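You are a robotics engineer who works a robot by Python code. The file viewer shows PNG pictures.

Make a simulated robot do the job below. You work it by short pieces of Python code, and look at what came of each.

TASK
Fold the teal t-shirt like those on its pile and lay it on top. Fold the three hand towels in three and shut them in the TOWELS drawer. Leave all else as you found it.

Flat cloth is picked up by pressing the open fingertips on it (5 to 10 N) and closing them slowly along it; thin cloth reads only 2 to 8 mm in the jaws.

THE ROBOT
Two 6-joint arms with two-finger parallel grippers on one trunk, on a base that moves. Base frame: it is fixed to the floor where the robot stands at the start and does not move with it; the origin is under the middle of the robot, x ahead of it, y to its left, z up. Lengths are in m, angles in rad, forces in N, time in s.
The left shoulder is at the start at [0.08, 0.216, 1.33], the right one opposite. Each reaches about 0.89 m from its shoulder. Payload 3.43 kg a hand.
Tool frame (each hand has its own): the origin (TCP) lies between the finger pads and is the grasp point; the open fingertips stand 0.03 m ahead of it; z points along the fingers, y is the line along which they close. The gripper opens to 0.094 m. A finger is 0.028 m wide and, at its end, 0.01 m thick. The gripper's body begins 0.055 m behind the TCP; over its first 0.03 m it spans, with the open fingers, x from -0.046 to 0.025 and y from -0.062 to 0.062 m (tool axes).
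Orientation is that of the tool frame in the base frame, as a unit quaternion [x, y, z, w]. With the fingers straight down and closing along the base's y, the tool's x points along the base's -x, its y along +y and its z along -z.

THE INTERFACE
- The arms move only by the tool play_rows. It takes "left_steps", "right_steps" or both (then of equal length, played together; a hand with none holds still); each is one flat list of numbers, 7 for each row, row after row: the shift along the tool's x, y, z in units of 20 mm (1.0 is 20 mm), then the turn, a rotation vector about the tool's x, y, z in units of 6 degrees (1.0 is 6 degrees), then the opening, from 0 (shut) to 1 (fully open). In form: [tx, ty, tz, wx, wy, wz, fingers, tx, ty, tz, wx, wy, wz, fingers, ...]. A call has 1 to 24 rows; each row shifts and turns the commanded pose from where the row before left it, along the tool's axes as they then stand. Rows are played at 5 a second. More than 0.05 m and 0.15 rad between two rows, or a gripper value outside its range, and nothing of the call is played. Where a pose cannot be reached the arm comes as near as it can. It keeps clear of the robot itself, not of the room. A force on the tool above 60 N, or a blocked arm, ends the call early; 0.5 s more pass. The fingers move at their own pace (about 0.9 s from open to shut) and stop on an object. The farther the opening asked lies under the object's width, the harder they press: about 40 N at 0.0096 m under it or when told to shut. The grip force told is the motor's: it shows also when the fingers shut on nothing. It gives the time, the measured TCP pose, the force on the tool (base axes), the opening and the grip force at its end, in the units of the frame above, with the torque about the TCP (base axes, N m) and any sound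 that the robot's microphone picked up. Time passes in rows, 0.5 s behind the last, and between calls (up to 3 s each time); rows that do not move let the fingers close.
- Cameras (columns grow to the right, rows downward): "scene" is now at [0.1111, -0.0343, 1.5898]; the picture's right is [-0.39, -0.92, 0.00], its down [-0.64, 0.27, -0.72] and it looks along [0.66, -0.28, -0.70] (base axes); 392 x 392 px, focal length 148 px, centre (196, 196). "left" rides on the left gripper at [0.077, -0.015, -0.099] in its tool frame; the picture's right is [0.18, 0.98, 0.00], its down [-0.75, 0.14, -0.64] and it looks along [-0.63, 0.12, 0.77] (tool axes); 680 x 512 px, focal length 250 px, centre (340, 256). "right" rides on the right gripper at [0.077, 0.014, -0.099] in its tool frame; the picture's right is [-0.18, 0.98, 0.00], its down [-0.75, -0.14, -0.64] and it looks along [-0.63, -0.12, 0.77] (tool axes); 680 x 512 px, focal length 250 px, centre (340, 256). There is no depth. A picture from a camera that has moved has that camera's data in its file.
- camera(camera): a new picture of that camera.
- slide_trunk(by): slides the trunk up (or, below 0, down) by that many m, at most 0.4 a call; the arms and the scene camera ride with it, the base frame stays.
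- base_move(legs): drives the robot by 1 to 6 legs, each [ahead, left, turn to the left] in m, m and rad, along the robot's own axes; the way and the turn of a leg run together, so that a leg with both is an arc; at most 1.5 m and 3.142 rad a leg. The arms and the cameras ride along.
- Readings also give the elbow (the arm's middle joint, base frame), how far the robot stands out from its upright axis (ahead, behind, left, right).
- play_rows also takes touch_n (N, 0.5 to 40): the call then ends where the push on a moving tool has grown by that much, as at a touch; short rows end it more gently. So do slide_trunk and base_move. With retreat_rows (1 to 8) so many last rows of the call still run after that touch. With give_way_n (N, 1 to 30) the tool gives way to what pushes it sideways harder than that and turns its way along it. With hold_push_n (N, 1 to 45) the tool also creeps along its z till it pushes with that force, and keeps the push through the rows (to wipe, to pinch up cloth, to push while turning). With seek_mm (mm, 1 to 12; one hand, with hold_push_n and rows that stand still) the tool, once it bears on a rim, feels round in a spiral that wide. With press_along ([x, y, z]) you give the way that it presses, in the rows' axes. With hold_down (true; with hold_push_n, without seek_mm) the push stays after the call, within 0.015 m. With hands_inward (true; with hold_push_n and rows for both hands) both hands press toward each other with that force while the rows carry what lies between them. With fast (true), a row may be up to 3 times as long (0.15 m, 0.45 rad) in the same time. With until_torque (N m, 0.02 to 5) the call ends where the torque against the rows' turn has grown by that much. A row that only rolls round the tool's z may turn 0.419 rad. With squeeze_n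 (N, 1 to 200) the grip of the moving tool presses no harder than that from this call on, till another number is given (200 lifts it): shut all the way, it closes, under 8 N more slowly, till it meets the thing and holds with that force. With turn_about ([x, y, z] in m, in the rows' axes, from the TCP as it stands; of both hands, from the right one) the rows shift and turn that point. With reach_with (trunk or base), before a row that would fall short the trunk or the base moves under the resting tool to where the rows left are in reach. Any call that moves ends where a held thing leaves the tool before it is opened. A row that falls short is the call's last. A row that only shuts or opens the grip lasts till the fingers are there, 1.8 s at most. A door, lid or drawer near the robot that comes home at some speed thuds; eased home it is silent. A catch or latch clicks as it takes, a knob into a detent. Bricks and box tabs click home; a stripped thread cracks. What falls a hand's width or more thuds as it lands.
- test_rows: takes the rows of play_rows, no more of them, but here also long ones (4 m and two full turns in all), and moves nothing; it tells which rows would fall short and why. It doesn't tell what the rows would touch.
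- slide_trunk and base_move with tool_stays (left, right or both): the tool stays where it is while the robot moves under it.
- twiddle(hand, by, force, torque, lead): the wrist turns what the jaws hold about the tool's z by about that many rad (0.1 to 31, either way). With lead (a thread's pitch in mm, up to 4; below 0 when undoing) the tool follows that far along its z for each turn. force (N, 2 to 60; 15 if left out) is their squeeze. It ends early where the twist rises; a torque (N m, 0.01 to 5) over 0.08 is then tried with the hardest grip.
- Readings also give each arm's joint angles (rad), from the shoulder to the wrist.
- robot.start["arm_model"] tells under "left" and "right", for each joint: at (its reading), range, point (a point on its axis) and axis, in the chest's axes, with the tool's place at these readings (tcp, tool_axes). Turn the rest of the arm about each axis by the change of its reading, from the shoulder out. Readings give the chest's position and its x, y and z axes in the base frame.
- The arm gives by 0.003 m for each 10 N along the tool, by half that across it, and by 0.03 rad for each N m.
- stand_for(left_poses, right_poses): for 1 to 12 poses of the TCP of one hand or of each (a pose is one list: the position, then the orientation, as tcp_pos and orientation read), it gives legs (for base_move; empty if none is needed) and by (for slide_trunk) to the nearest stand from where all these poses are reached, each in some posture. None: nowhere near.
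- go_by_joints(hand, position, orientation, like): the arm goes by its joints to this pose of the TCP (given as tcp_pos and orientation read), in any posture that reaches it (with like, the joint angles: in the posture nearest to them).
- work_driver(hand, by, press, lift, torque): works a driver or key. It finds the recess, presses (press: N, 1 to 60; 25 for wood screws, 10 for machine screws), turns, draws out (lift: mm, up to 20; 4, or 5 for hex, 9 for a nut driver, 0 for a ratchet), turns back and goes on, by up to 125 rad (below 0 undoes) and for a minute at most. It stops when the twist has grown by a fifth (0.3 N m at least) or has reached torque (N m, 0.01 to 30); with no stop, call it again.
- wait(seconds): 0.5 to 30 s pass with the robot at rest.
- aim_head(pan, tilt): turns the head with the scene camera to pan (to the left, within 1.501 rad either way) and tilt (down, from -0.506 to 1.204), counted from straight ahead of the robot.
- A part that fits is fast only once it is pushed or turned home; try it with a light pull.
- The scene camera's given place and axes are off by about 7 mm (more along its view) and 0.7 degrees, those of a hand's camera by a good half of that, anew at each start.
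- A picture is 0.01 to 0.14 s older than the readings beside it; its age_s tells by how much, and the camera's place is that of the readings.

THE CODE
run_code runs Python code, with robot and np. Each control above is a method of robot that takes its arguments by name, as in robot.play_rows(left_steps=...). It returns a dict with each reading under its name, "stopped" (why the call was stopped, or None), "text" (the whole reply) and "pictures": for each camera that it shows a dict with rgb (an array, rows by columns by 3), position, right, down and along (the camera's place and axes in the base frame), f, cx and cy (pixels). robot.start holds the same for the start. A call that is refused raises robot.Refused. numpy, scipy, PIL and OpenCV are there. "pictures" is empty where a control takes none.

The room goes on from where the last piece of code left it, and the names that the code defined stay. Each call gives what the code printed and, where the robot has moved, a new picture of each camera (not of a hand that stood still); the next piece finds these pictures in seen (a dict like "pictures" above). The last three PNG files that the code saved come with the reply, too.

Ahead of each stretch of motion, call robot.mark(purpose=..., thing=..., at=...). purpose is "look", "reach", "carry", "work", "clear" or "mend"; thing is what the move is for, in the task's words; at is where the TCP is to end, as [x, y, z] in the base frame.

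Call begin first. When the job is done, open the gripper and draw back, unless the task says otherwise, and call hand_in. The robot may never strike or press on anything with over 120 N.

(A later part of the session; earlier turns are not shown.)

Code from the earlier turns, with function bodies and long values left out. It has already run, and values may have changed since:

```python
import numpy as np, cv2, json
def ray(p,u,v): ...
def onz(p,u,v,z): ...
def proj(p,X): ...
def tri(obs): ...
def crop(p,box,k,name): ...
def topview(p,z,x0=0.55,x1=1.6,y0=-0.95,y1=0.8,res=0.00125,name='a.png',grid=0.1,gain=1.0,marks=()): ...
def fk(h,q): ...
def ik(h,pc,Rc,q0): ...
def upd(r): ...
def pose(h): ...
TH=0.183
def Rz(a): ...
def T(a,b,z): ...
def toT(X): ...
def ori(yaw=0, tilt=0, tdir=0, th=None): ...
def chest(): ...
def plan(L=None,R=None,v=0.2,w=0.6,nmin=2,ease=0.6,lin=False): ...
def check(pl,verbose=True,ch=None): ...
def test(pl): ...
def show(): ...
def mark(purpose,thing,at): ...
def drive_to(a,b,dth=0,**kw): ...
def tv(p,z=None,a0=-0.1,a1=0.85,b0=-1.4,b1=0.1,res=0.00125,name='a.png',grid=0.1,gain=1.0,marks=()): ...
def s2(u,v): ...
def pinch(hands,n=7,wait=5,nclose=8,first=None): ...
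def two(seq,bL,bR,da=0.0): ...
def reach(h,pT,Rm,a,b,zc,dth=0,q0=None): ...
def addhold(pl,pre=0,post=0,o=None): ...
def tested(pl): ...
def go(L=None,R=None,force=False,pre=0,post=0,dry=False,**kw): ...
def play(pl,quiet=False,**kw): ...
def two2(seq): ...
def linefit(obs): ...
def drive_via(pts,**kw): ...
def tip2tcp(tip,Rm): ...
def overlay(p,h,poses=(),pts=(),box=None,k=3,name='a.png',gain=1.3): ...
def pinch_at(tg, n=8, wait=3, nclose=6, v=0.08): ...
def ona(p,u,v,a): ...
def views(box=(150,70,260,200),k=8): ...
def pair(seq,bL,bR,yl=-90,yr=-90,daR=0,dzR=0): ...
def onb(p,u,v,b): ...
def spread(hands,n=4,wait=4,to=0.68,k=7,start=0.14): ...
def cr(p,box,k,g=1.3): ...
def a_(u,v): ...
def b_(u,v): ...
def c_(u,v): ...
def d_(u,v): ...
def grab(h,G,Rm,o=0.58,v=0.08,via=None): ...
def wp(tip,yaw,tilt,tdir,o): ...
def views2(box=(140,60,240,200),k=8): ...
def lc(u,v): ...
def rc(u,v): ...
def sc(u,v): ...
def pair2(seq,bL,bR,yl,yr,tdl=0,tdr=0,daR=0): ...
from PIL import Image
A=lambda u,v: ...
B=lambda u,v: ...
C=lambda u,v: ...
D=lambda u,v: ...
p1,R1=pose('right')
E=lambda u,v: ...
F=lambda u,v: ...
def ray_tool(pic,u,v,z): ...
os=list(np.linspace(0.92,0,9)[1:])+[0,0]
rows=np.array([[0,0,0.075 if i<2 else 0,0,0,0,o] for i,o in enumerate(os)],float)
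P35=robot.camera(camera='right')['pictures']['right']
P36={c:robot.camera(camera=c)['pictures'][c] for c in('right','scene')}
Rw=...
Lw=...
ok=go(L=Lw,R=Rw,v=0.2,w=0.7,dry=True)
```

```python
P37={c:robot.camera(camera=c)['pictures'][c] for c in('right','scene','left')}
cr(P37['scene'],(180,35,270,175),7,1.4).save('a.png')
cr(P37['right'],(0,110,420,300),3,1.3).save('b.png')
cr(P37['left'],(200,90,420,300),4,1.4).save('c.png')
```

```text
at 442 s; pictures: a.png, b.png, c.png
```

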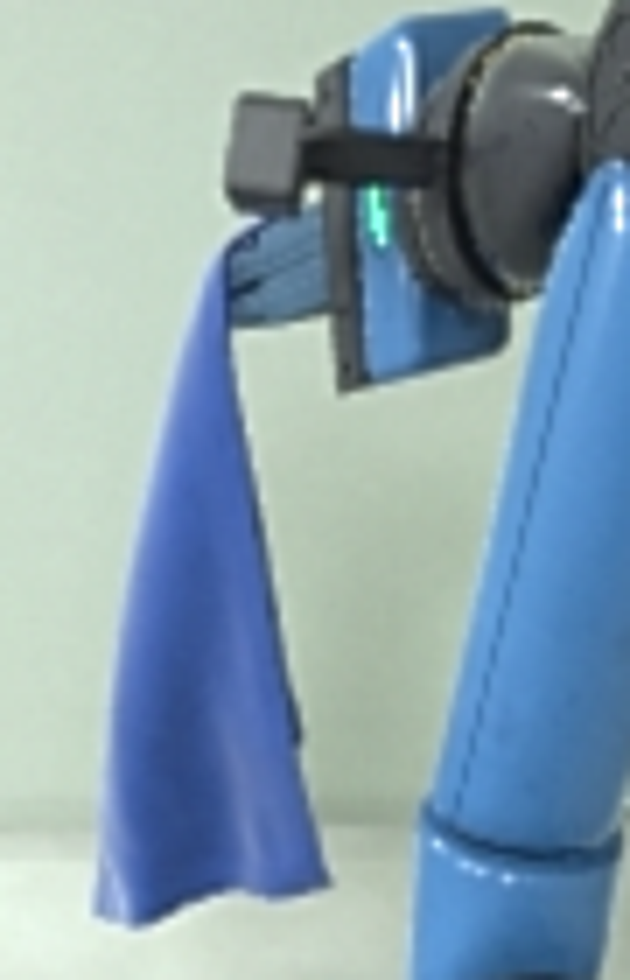

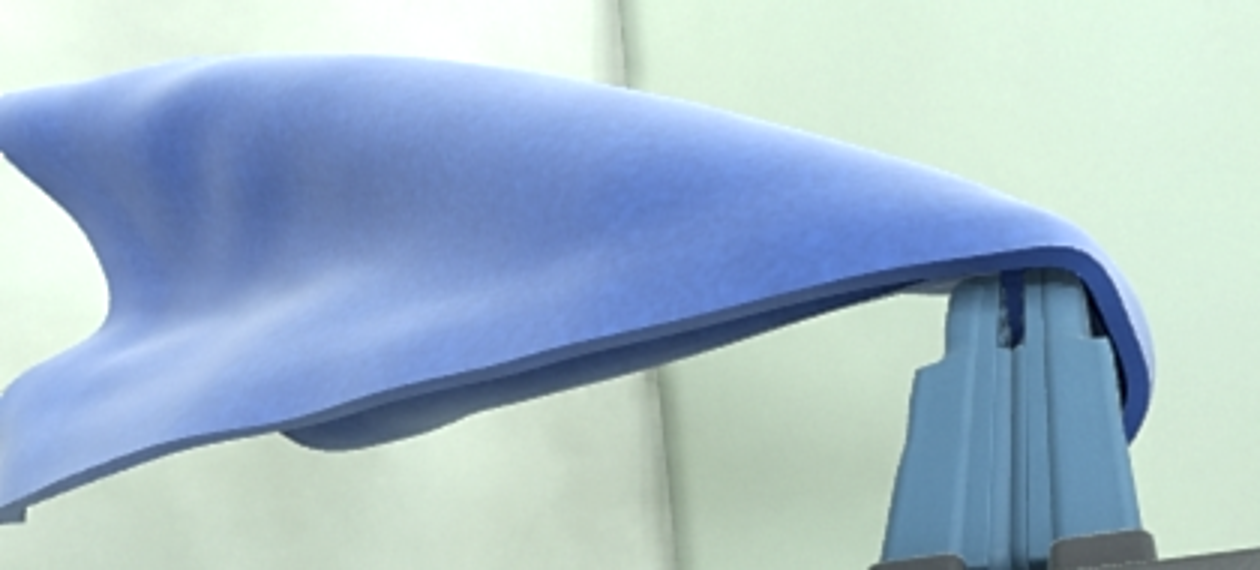

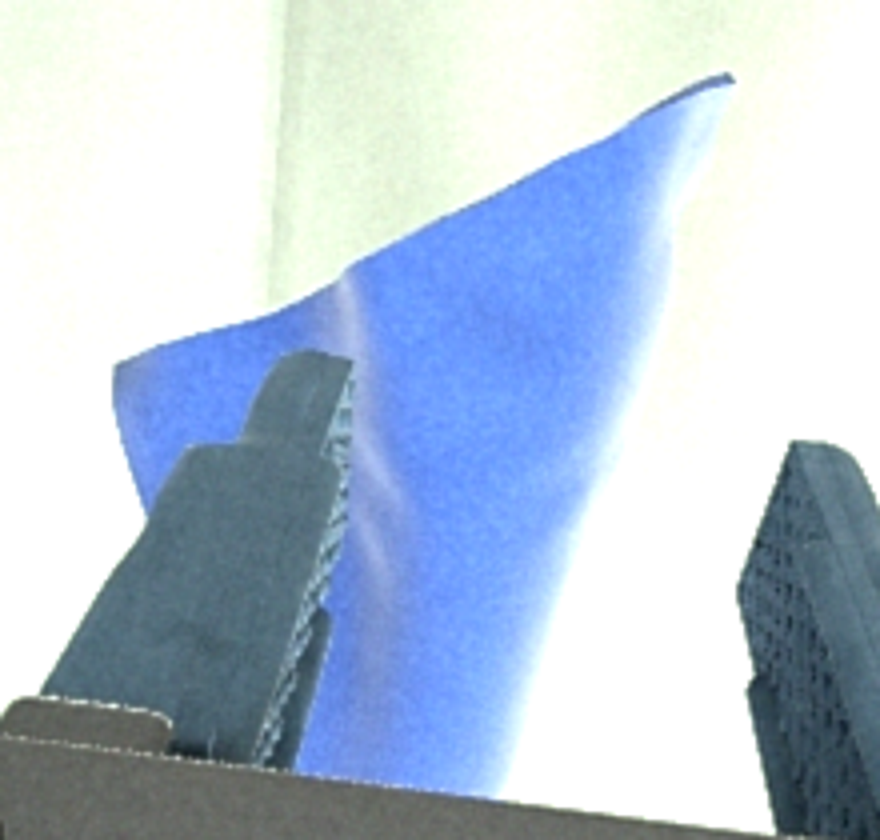

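```python
for a_,z_,t_ in ((0.50,1.31,25),(0.52,1.31,22),(0.50,1.30,18),(0.48,1.30,20)):
    print(a_,z_,t_,go(R=[(T(a_,-0.63,z_),ori(-72,t_,15),0)],v=0.15,dry=True))
```

```text
right rows 9 maxerr 0.0020 [] elbow zmin 1.128 maxdq 0.18 qend [-0.19  1.54  0.    0.86  0.04 -1.96  1.46]
0.5 1.31 25 True
right rows 9 maxerr 0.0000 [] elbow zmin 1.128 maxdq 0.25 qend [-0.18  1.72  0.    0.47  0.03 -1.8   1.45]
0.52 1.31 22 True
right rows 10 maxerr 0.0097 [5, 6, 7] elbow zmin 1.128 maxdq 0.20 qend [-0.19  1.65  0.    0.61  0.03 -1.94  1.45]
right hand would fall short: row 5, 6, 7, 8 (row 5: joint 5 at its end (1 is at the shoulder); short by 0.009 m and 0.087 rad; another posture of the arm reaches the last pose; with reach_with the robot looks for a place from which the rows are in reach)
0.5 1.3 18 False
right rows 9 maxerr 0.0198 [4, 5, 6, 7, 8, 9] elbow zmin 1.128 maxdq 0.25 qend [-0.19  1.58  0.    0.77  0.03 -2.01  1.46]
right hand would fall short: row 4, 5, 6, 7, 8 (row 4: joint 5 at its end (1 is at the shoulder); short by 0.005 m and 0.052 rad; the last pose is in reach with the trunk moved by 0.15 m; with reach_with the robot looks for a place from which the rows are in reach)
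0.48 1.3 20 False
at 444 s; pictures: scene
```

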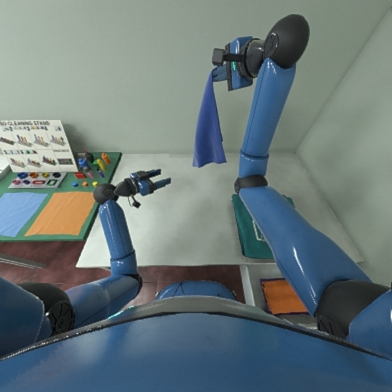

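```python
Rw=[(T(0.475,-0.63,1.33),ori(-67,43,21),0),(T(0.512,-0.63,1.305),ori(-72,19,15),0)]
mark('work','let the blue hand towel hang straight',Rw[-1][0])
r=go(R=Rw,v=0.15,post=3)
P38={c:robot.camera(camera=c)['pictures'][c] for c in('right','scene','left')}
cr(P38['scene'],(170,45,260,185),7,1.4).save('a.png')
Image.fromarray(P38['left']['rgb']).save('b.png')
```

```text
right rows 10 maxerr 0.0000 [] elbow zmin 1.128 maxdq 0.22 qend [-0.18  1.73  0.    0.43  0.03 -1.83  1.45]
left T [ 0.2801 -0.3998  1.0394] F [0.0, 0.6, -0.4] w 0.0605 g 0.1
right T [ 0.512  -0.6303  1.3047] F [0.0, -1.0, -0.8] w 0.0033 g 13.3
at 447 s; pictures: scene, right, a.png, b.png
```

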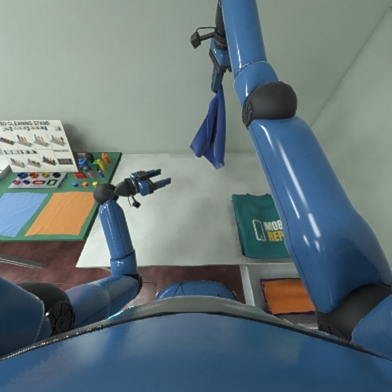

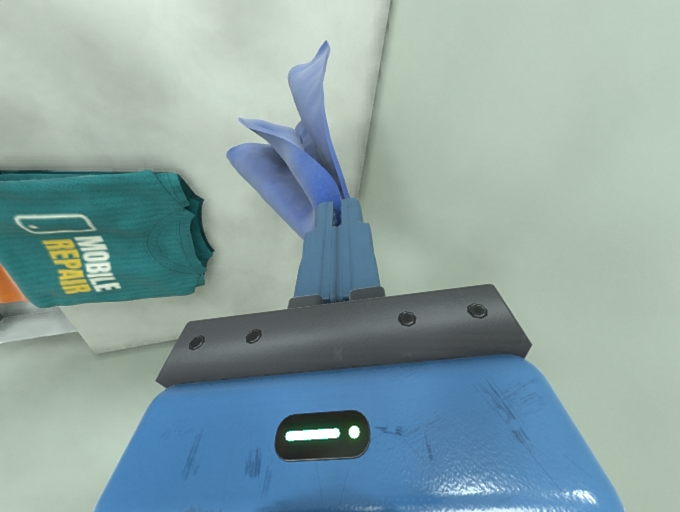

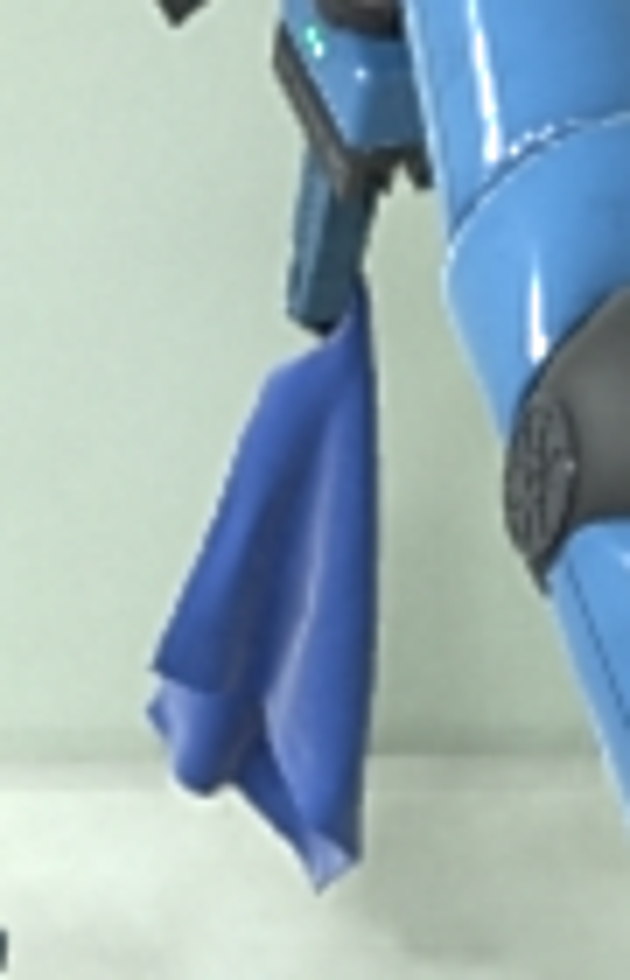

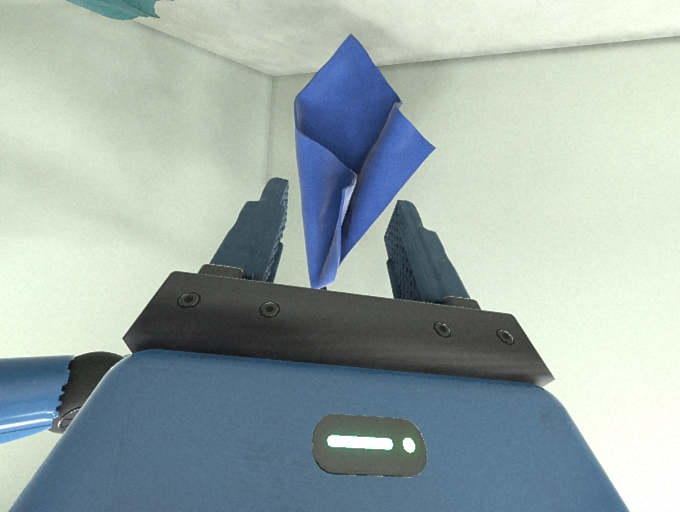

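```python
P39={c:robot.camera(camera=c)['pictures'][c] for c in('right','scene','left')}
cr(P39['scene'],(175,80,245,180),9,1.5).save('a.png')
cr(P39['left'],(260,20,460,300),3.5,1.7).save('b.png')
cr(P39['right'],(200,20,400,250),4,1.3).save('c.png')
```

```text
at 450 s; pictures: a.png, b.png, c.png
```

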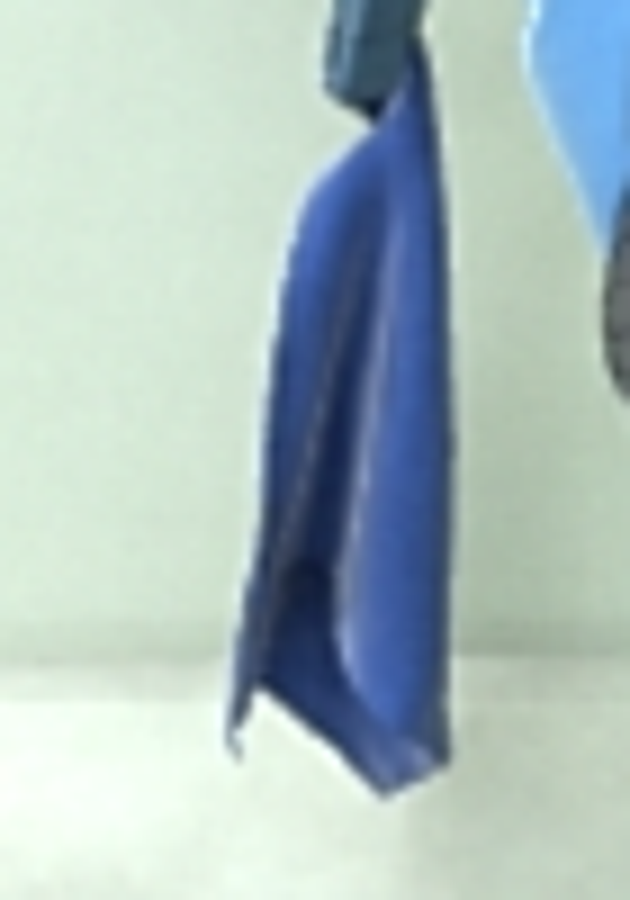

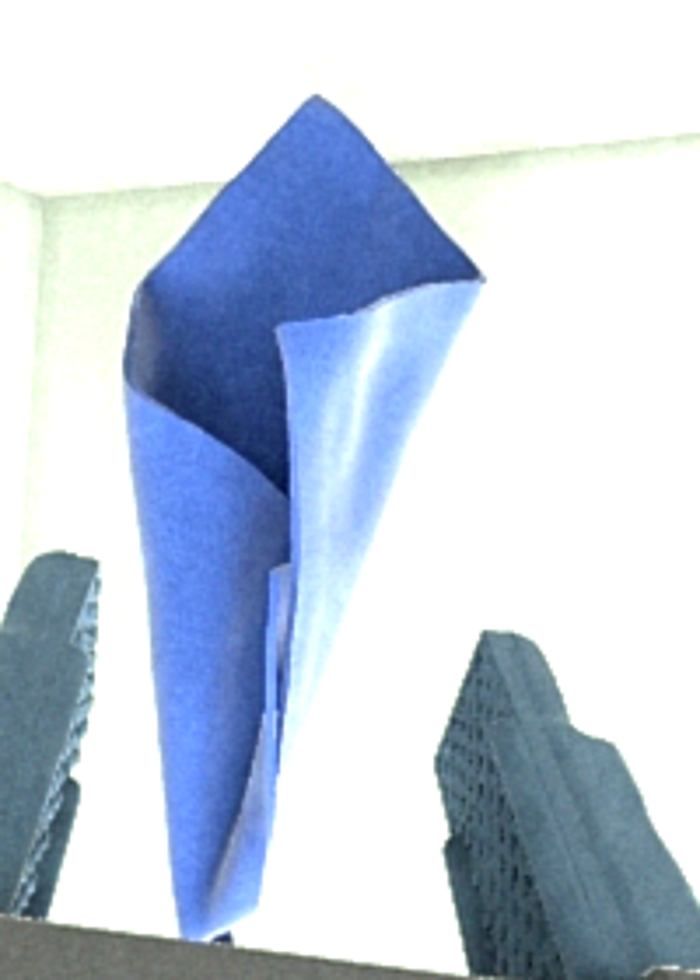

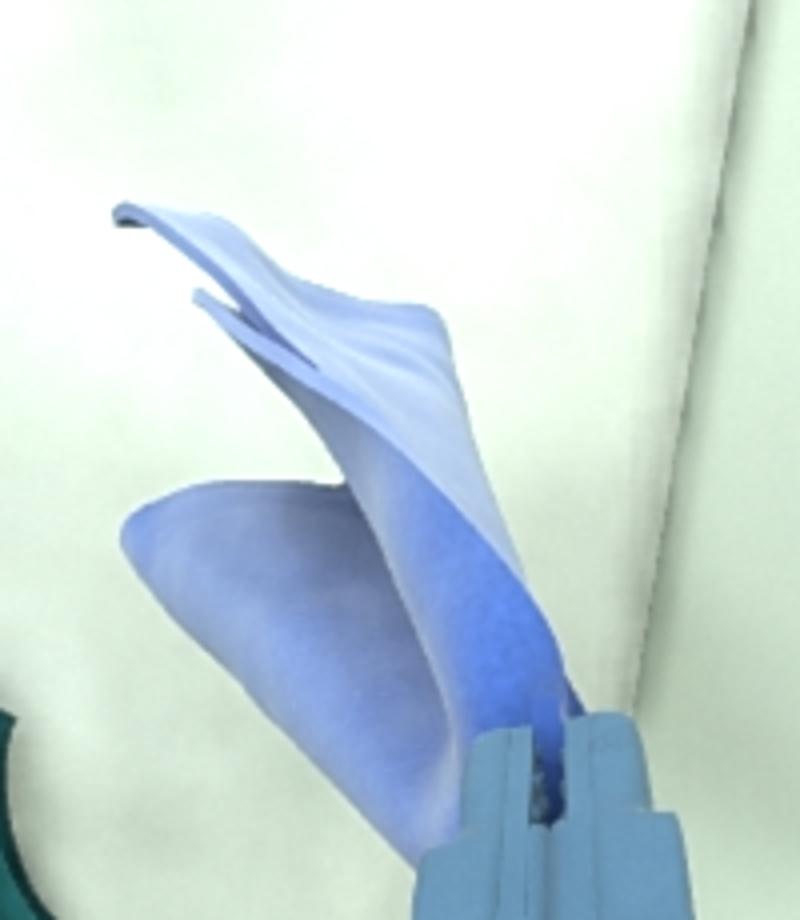

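```python
P40={c:robot.camera(camera=c)['pictures'][c] for c in('right','scene','left')}
cr(P40['scene'],(175,80,245,180),9,1.5).save('a.png')
cr(P40['left'],(260,20,460,300),3.5,1.7).save('b.png')
cr(P40['right'],(200,20,400,250),4,1.3).save('c.png')
```

```text
at 453 s; pictures: a.png, b.png, c.png
```

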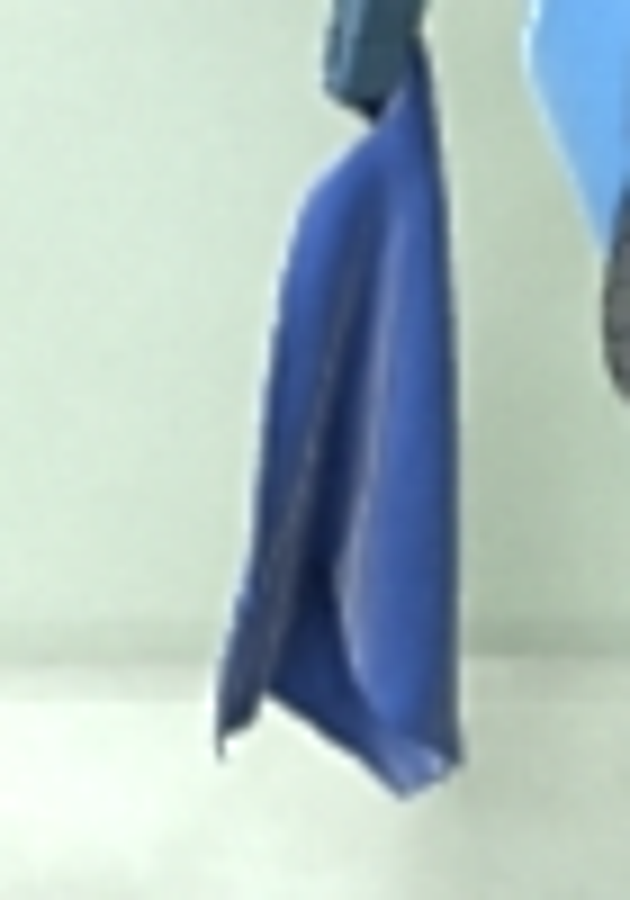

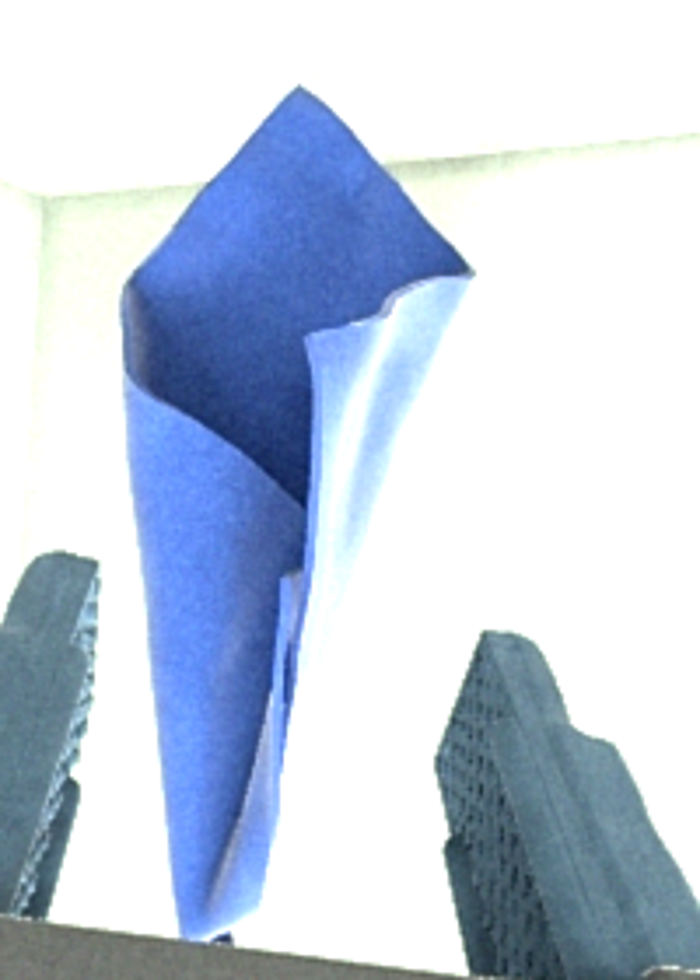

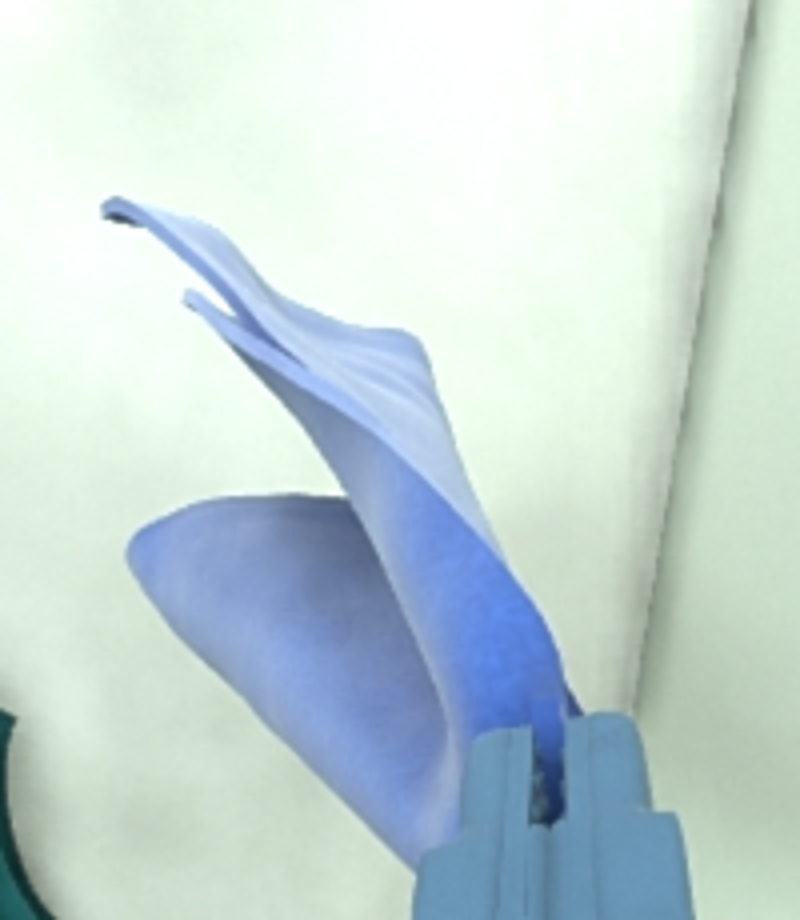

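```python
Lf=lambda u,v,P=P40:(P['left'],260+u/3.5,20+v/3.5);Rt=lambda u,v,P=P40:(P['right'],200+u/4,20+v/4);Sc=lambda u,v,P=P40:(P['scene'],175+u/9,80+v/9)
hold=pose('right')[0]+0.025*pose('right')[1][:,2]
def rep(nm,x):
    X,e=tri(x);print(nm,toT(X),'d %.3f'%np.linalg.norm(X-hold),np.round(e,1).tolist());return X
C2=rep('short',[Lf(282,577),Rt(187,296)])
CL=rep('long',[Lf(306,338),Rt(112,217),Sc(221,757)])
F1=rep('foldfar',[Lf(473,273),Rt(415,335)])
F2=rep('foldnear',[Lf(125,365),Rt(128,545)])
LO=rep('low',[Lf(300,87),Sc(403,797)])
# points on the two edges: epipolar matching of polylines
def match(polyL,polyR):
    out=[]
    PR=np.array(polyR,float);t=np.linspace(0,len(PR)-1,300);Q=np.stack([np.interp(t,np.arange(len(PR)),PR[:,j]) for j in(0,1)],1)
    for u,v in polyL:
        b=min(((np.abs(np.array(tri([Lf(u,v),Rt(*q)])[1])).sum(),i) for i,q in enumerate(Q)))
        out.append((np.round(toT(tri([Lf(u,v),Rt(*Q[b[1]])])[0]),3).tolist(),round(b[0],1)))
    return out
print('long edge',match([(312,370),(314,450),(310,520),(305,580),(298,660),(290,730)],[(105,205),(125,203),(160,230),(210,275),(260,325),(300,360)]))
print('short edge',match([(283,600),(280,660),(278,720),(276,790),(268,860)],[(187,296),(240,335),(300,375),(370,430),(440,490),(500,555),(545,620),(565,680)]))
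print(toT(P40['left']['position']),toT(P40['right']['position']))
```

```text
short [ 0.4784 -0.5904  1.0383] d 0.249 [[2.9, 0.4], [-2.5, 2.9]]
long [ 0.4577 -0.5739  0.9516] d 0.340 [[6.1, 2.5], [-3.3, 0.1], [0.9, 0.4]]
foldfar [ 0.5796 -0.6038  0.8965] d 0.390 [[0.5, 0.1], [-0.3, 0.4]]
foldnear [ 0.4511 -0.681   0.9646] d 0.328 [[3.0, 0.0], [-2.3, 1.9]]
low [ 0.551  -0.7059  0.8272] d 0.461 [[1.1, 1.8], [0.2, 0.4]]
long edge [([0.457, -0.573, 0.96], np.float64(8.5)), ([0.46, -0.571, 0.987], np.float64(3.7)), ([0.461, -0.569, 1.012], np.float64(1.4)), ([0.462, -0.568, 1.035], np.float64(0.0)), ([0.465, -0.567, 1.068], np.float64(0.0)), ([0.467, -0.566, 1.099], np.float64(0.0))]
short edge [([0.479, -0.589, 1.048], np.float64(7.0)), ([0.479, -0.586, 1.074], np.float64(4.7)), ([0.479, -0.583, 1.1], np.float64(1.8)), ([0.487, -0.585, 1.137], np.float64(0.0)), ([0.49, -0.584, 1.174], np.float64(0.0))]
[ 0.19   -0.3219  0.9972] [ 0.4694 -0.5593  1.4014]
at 453 s; pictures: none, as the robot has not moved
```

```python
td=-22;U=np.array([np.cos(np.radians(td)),np.sin(np.radians(td)),0]);Wv=np.array([-U[1],U[0],0])
c2=toT(C2);Rg=ori(td,90,td)
pre=c2-0.085*U-0.025*Wv+[0,0,-0.03]
mark('reach','blue hand towel: second corner of the short edge',T(*pre))
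r=go(L=[(T(*pre),Rg,0.42)],v=0.15,post=2)
P41={c:robot.camera(camera=c)['pictures'][c] for c in('right','scene','left')}
cr(P41['left'],(220,0,480,300),3.3,1.7).save('b.png')
cr(P41['right'],(170,10,400,250),4,1.3).save('c.png')
```

```text
left rows 10 maxerr 0.0000 [] elbow zmin 0.901 maxdq 0.20 qend [-0.43  0.21  0.    1.78 -0.13 -0.42  0.12]
left T [ 0.3896 -0.5819  1.0084] F [1.2, -0.1, -0.6] w 0.0405 g 0.0
right T [ 0.5123 -0.6301  1.305 ] F [0.3, -0.4, 0.0] w 0.0033 g 13.1
at 457 s; pictures: scene, left, b.png, c.png
```

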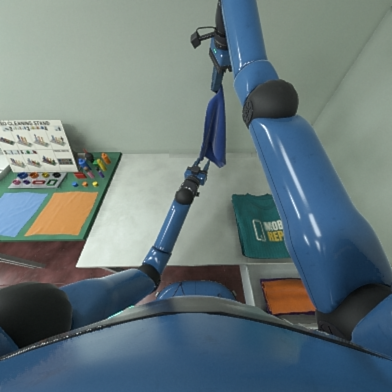

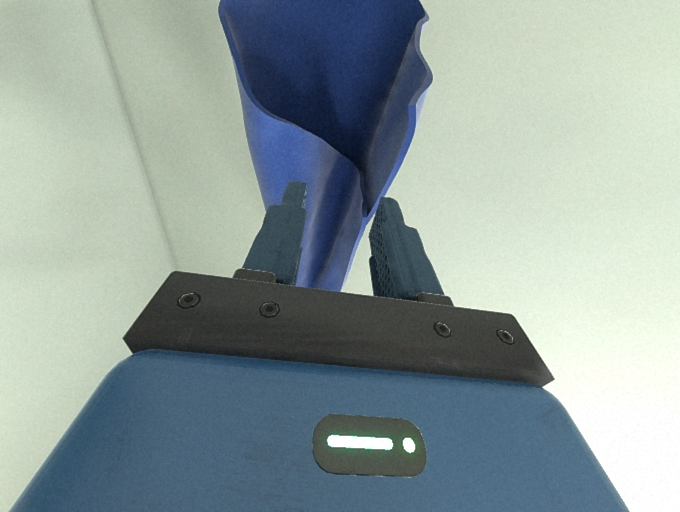

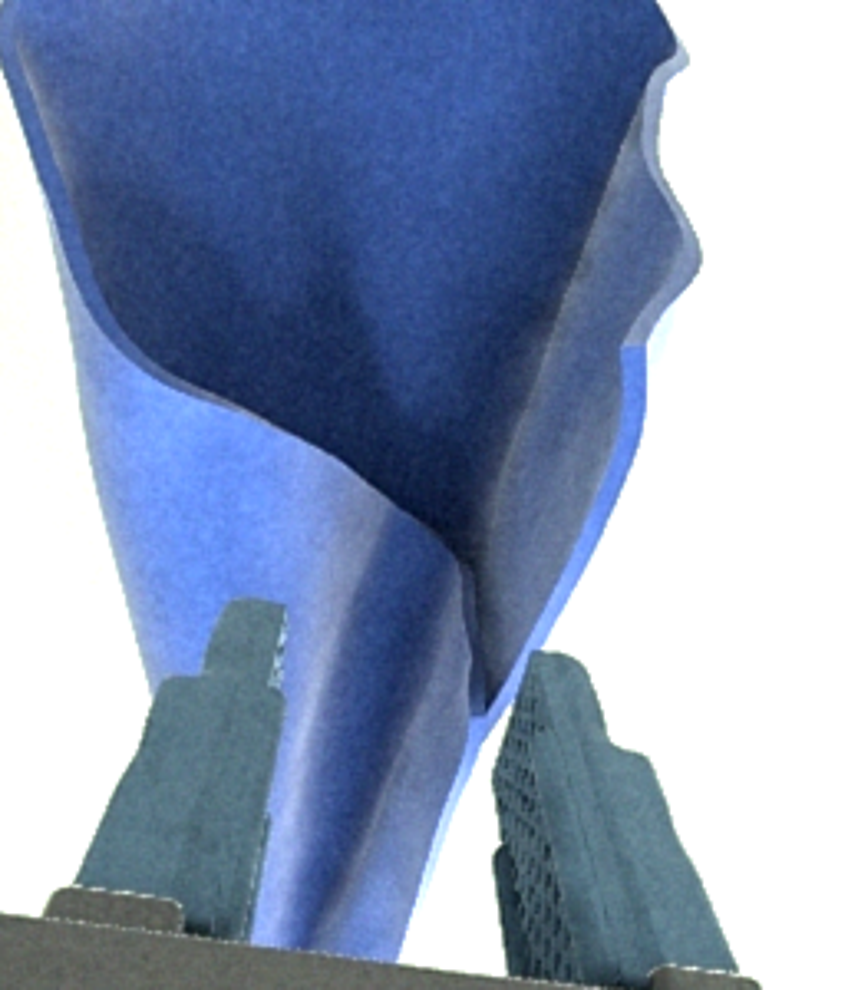

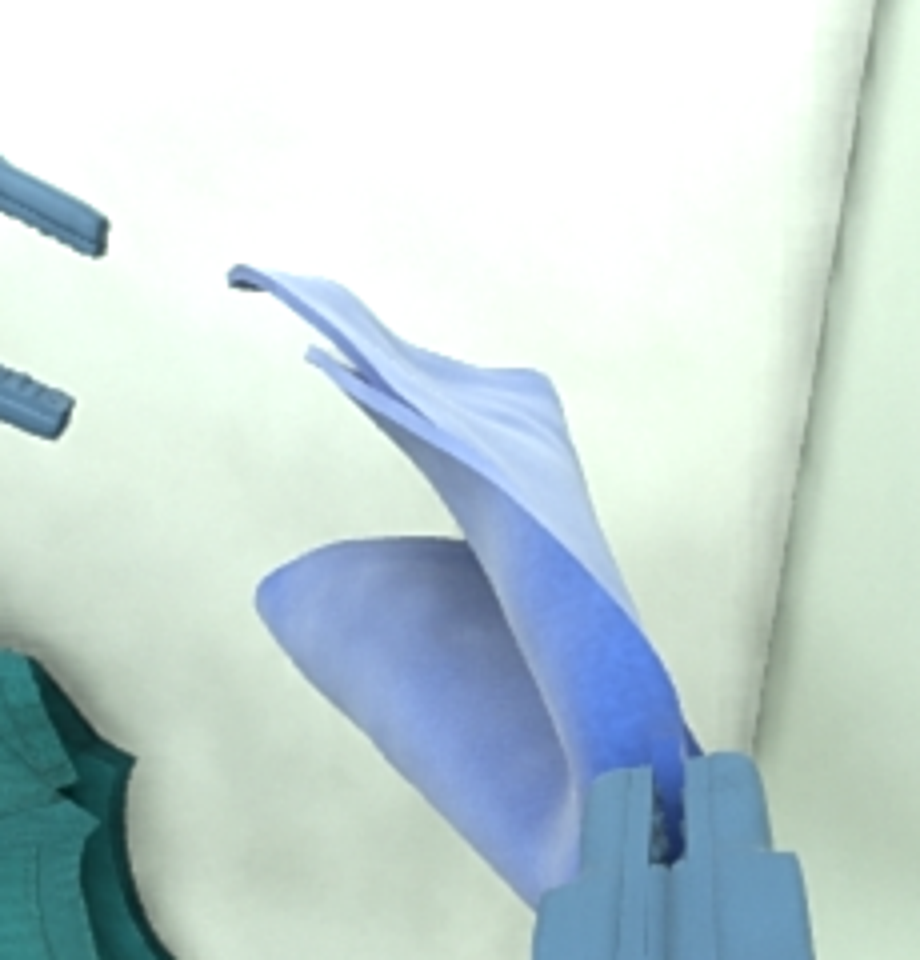

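```python
show()
P42={c:robot.camera(camera=c)['pictures'][c] for c in('right','scene','left')}
cr(P42['left'],(300,80,440,260),5.5,1.9).save('b.png')
cr(P42['right'],(160,30,330,170),6,1.2).save('c.png')
```

```text
left T [ 0.3896 -0.5819  1.0084] F [1.2, -0.1, -0.6] w 0.0405 g 0.0
right T [ 0.5123 -0.6301  1.305 ] F [0.3, -0.4, 0.0] w 0.0033 g 13.1
at 457 s; pictures: b.png, c.png
```

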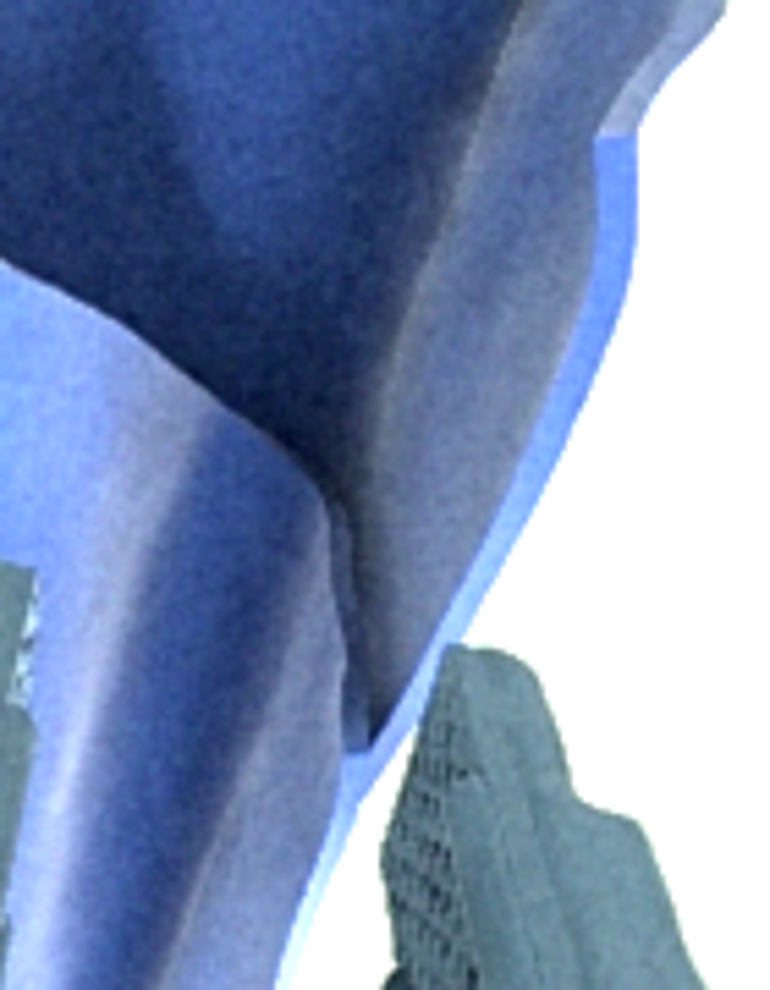

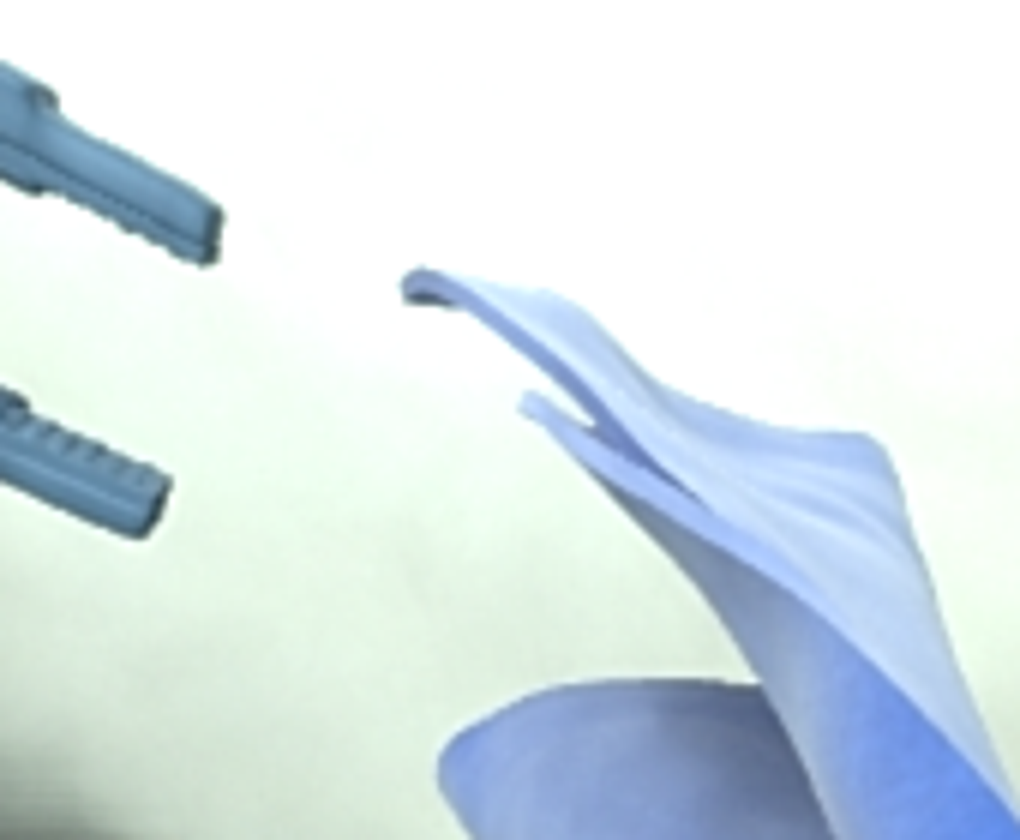

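```python
L2=lambda u,v:(P42['left'],300+u/5.5,80+v/5.5);R2=lambda u,v:(P42['right'],160+u/6,30+v/6)
pL,RL=pose('left')
def rp(nm,x):
    X,e=tri(x);print(nm,toT(X),'tool',np.round((X-pL)@RL,4),np.round(e,1).tolist());return X
C2=rp('C2',[L2(356,750),R2(530,405)])
rp('C2 w/ old left',[L2(356,750),Lf(282,577)])
rp('CL',[L2(616,137),R2(412,292)])
rp('CL w/ old left',[L2(616,137),Lf(306,338)])
# calibration check with own fingertips seen by the right camera
for nm,y in(('leftfinger',0.0253),('rightfinger',-0.0253)):
    print(nm,[np.round((proj(P42['right'],pL+RL@[x,y,0.03])-[160,30])*6) for x in(-0.011,0.011)])
def match2(polyL,polyR):
    PR=np.array(polyR,float);t=np.linspace(0,len(PR)-1,300);Q=np.stack([np.interp(t,np.arange(len(PR)),PR[:,j]) for j in(0,1)],1)
    for u,v in polyL:
        b=min(((np.abs(np.array(tri([L2(u,v),R2(*q)])[1])).sum(),i) for i,q in enumerate(Q)))
        X=tri([L2(u,v),R2(*Q[b[1]])])[0];print('  ',np.round((X-pL)@RL,4),round(b[0],1),np.round(Q[b[1]]))
print('long edge');match2([(612,260),(570,390),(510,510),(445,625),(395,720),(350,800)],[(410,290),(420,278),(460,295),(520,338),(580,390),(640,450),(700,505)])
print(np.round(RL.T@Rz(TH),2))
```

```text
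C2 [ 0.4835 -0.5907  1.0394] tool [-0.0311  0.0271  0.0902] [[0.2, 0.0], [-0.0, 0.1]]
C2 w/ old left [ 0.4739 -0.5903  1.0364] tool [-0.0281  0.0239  0.0813] [[-1.9, 1.9], [1.1, -1.0]]
CL [ 0.4628 -0.5784  0.9496] tool [0.0588 0.0305 0.0666] [[0.1, 0.0], [-0.0, 0.0]]
CL w/ old left [ 0.4499 -0.5773  0.9494] tool [0.059  0.0267 0.0542] [[-1.4, 2.1], [0.4, -0.9]]
leftfinger [array([191., 227.]), array([204., 225.])]
rightfinger [array([135., 505.]), array([150., 488.])]
long edge
   [0.0475 0.0345 0.0673] 0.0 [420. 278.]
   [0.0335 0.0346 0.0671] 0.0 [418. 280.]
   [0.0138 0.036  0.0806] 0.0 [487. 314.]
   [-0.0083  0.035   0.0911] 0.0 [541. 356.]
   [-0.0292  0.0337  0.0987] 0.0 [583. 393.]
   [-0.0499  0.0319  0.1058] 0.0 [625. 435.]
[[-0.    0.   -1.  ]
 [ 0.37  0.93  0.  ]
 [ 0.93 -0.37 -0.  ]]
at 457 s; pictures: none, as the robot has not moved
```

```python
tp=lambda x,y,z:pL+RL@[x,y,z]
mark('reach','blue hand towel: second corner of the short edge',tp(-0.004,0.024,0.086))
r=go(L=[(tp(0.002,-0.004,0.058),RL,0.42),(tp(0,0.006,0.078),RL,0.42),(tp(-0.004,0.024,0.086),RL,0.42)],v=0.07,post=3)
P43={c:robot.camera(camera=c)['pictures'][c] for c in('right','scene','left')}
cr(P43['left'],(240,20,460,300),3.5,1.9).save('b.png')
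cr(P43['right'],(160,10,350,170),5.5,1.2).save('c.png')
```

```text
left rows 10 maxerr 0.0000 [] elbow zmin 0.913 maxdq 0.05 qend [-0.37  0.44  0.    1.45  0.01 -0.32 -0.01]
left T [ 0.4786 -0.5922  1.012 ] F [1.9, -0.3, -1.0] w 0.0405 g 0.0
right T [ 0.5124 -0.6303  1.305 ] F [0.4, -0.6, -0.1] w 0.0033 g 13.6
at 460 s; pictures: scene, left, b.png, c.png
```

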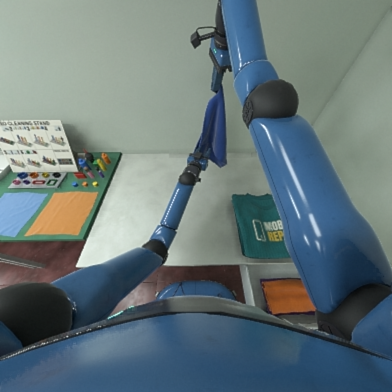

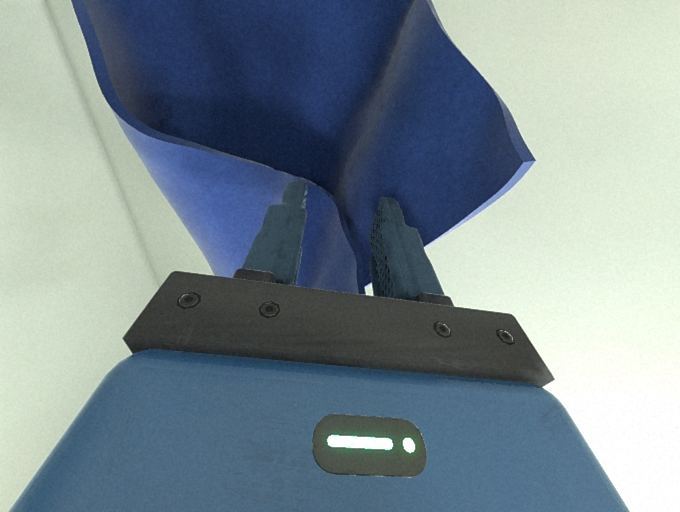

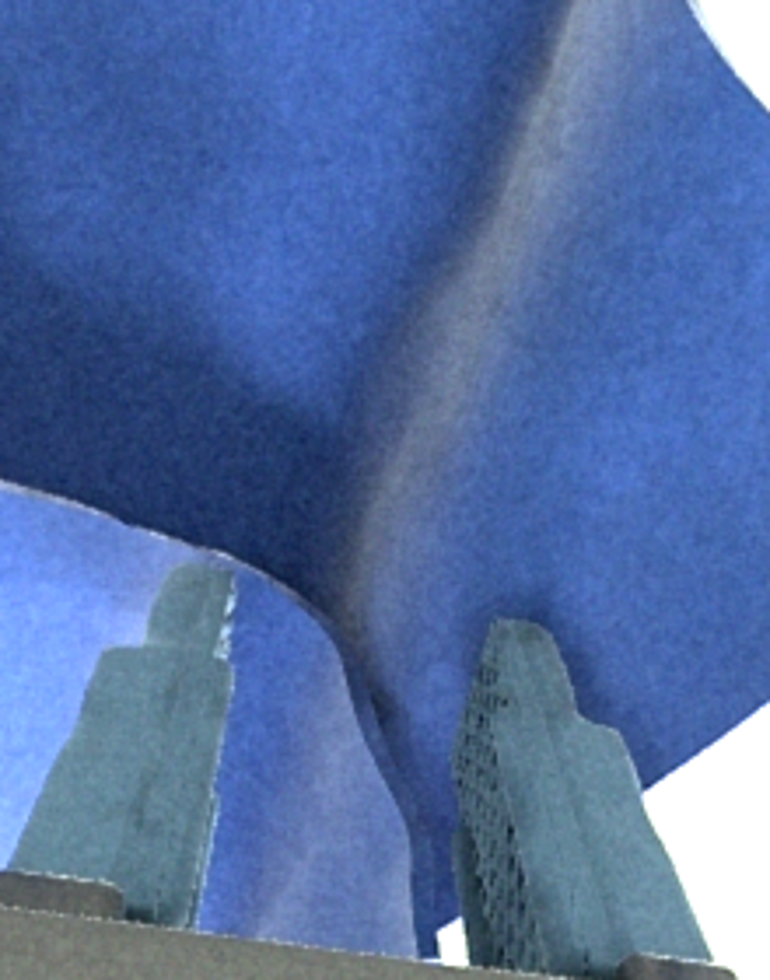

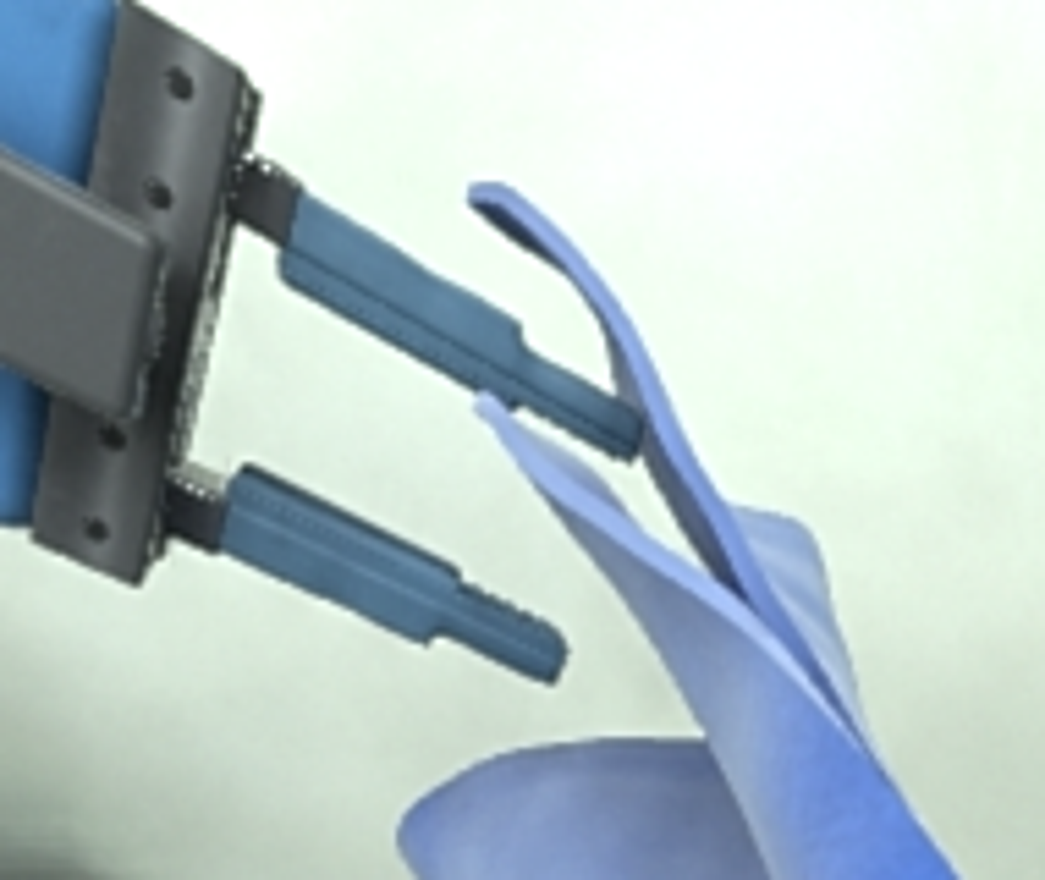

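```python
L3=lambda u,v:(P43['left'],240+u/3.5,20+v/3.5);R3=lambda u,v:(P43['right'],160+u/5.5,10+v/5.5)
pL,RL=pose('left')
C2=rp('C2',[L3(428,958),R3(484,402)])
for nm,y in(('leftfinger inner',0.0203),('rightfinger inner',-0.0203)):
    print(nm,[np.round((proj(P43['right'],pL+RL@[x,y,0.03])-[160,10])*5.5) for x in(-0.011,0.011)])
for uv in((425,850),(385,740),(345,650)):
    p=P43['left'];u,v=L3(*uv)[1:]
    d=np.array(p['along'])+(u-p['cx'])/p['f']*np.array(p['right'])+(v-p['cy'])/p['f']*np.array(p['down'])
    o=(np.array(p['position'])-pL)@RL;d=d@RL;print(uv,[np.round(o+d*(x-o[0])/d[0],4) for x in(-0.025,-0.02)])
```

```text
C2 [ 0.4843 -0.5756  1.0424] tool [-0.0303  0.0176 -0.0011] [[-0.9, -0.3], [-0.0, -0.5]]
leftfinger inner [array([623., 460.]), array([611., 451.])]
rightfinger inner [array([562., 638.]), array([554., 621.])]
(425, 850) [array([-0.025 ,  0.0177,  0.0201]), array([-0.02  ,  0.0161,  0.0142])]
(385, 740) [array([-0.025 ,  0.0113,  0.0537]), array([-0.02  ,  0.01  ,  0.0462])]
(345, 650) [array([-0.025 ,  0.0026,  0.0897]), array([-0.02  ,  0.0017,  0.0804])]
at 460 s; pictures: none, as the robot has not moved
```

```python
tp=lambda x,y,z:pL+RL@[x,y,z]
mark('reach','blue hand towel: second corner of the short edge',tp(-0.047,0.014,0))
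r=go(L=[(tp(-0.007,0.010,-0.001),RL,0.42),(tp(-0.025,0.014,-0.001),RL,0.42),(tp(-0.047,0.014,0),RL,0.42)],v=0.07,ease=0.3,post=2)
P44={c:robot.camera(camera=c)['pictures'][c] for c in('right','scene','left')}
cr(P44['left'],(240,60,460,300),4,1.9).save('b.png')
cr(P44['right'],(150,0,350,170),5,1.2).save('c.png')
```

```text
left rows 5 maxerr 0.0000 [] elbow zmin 0.948 maxdq 0.05 qend [-0.35  0.48  0.    1.54  0.08 -0.45 -0.07]
left T [ 0.4839 -0.5789  1.0594] F [1.9, 0.8, -1.8] w 0.0405 g 0.0
right T [ 0.5124 -0.6302  1.3049] F [0.3, -0.6, -0.1] w 0.0033 g 13.1
at 462 s; pictures: scene, left, b.png, c.png
```

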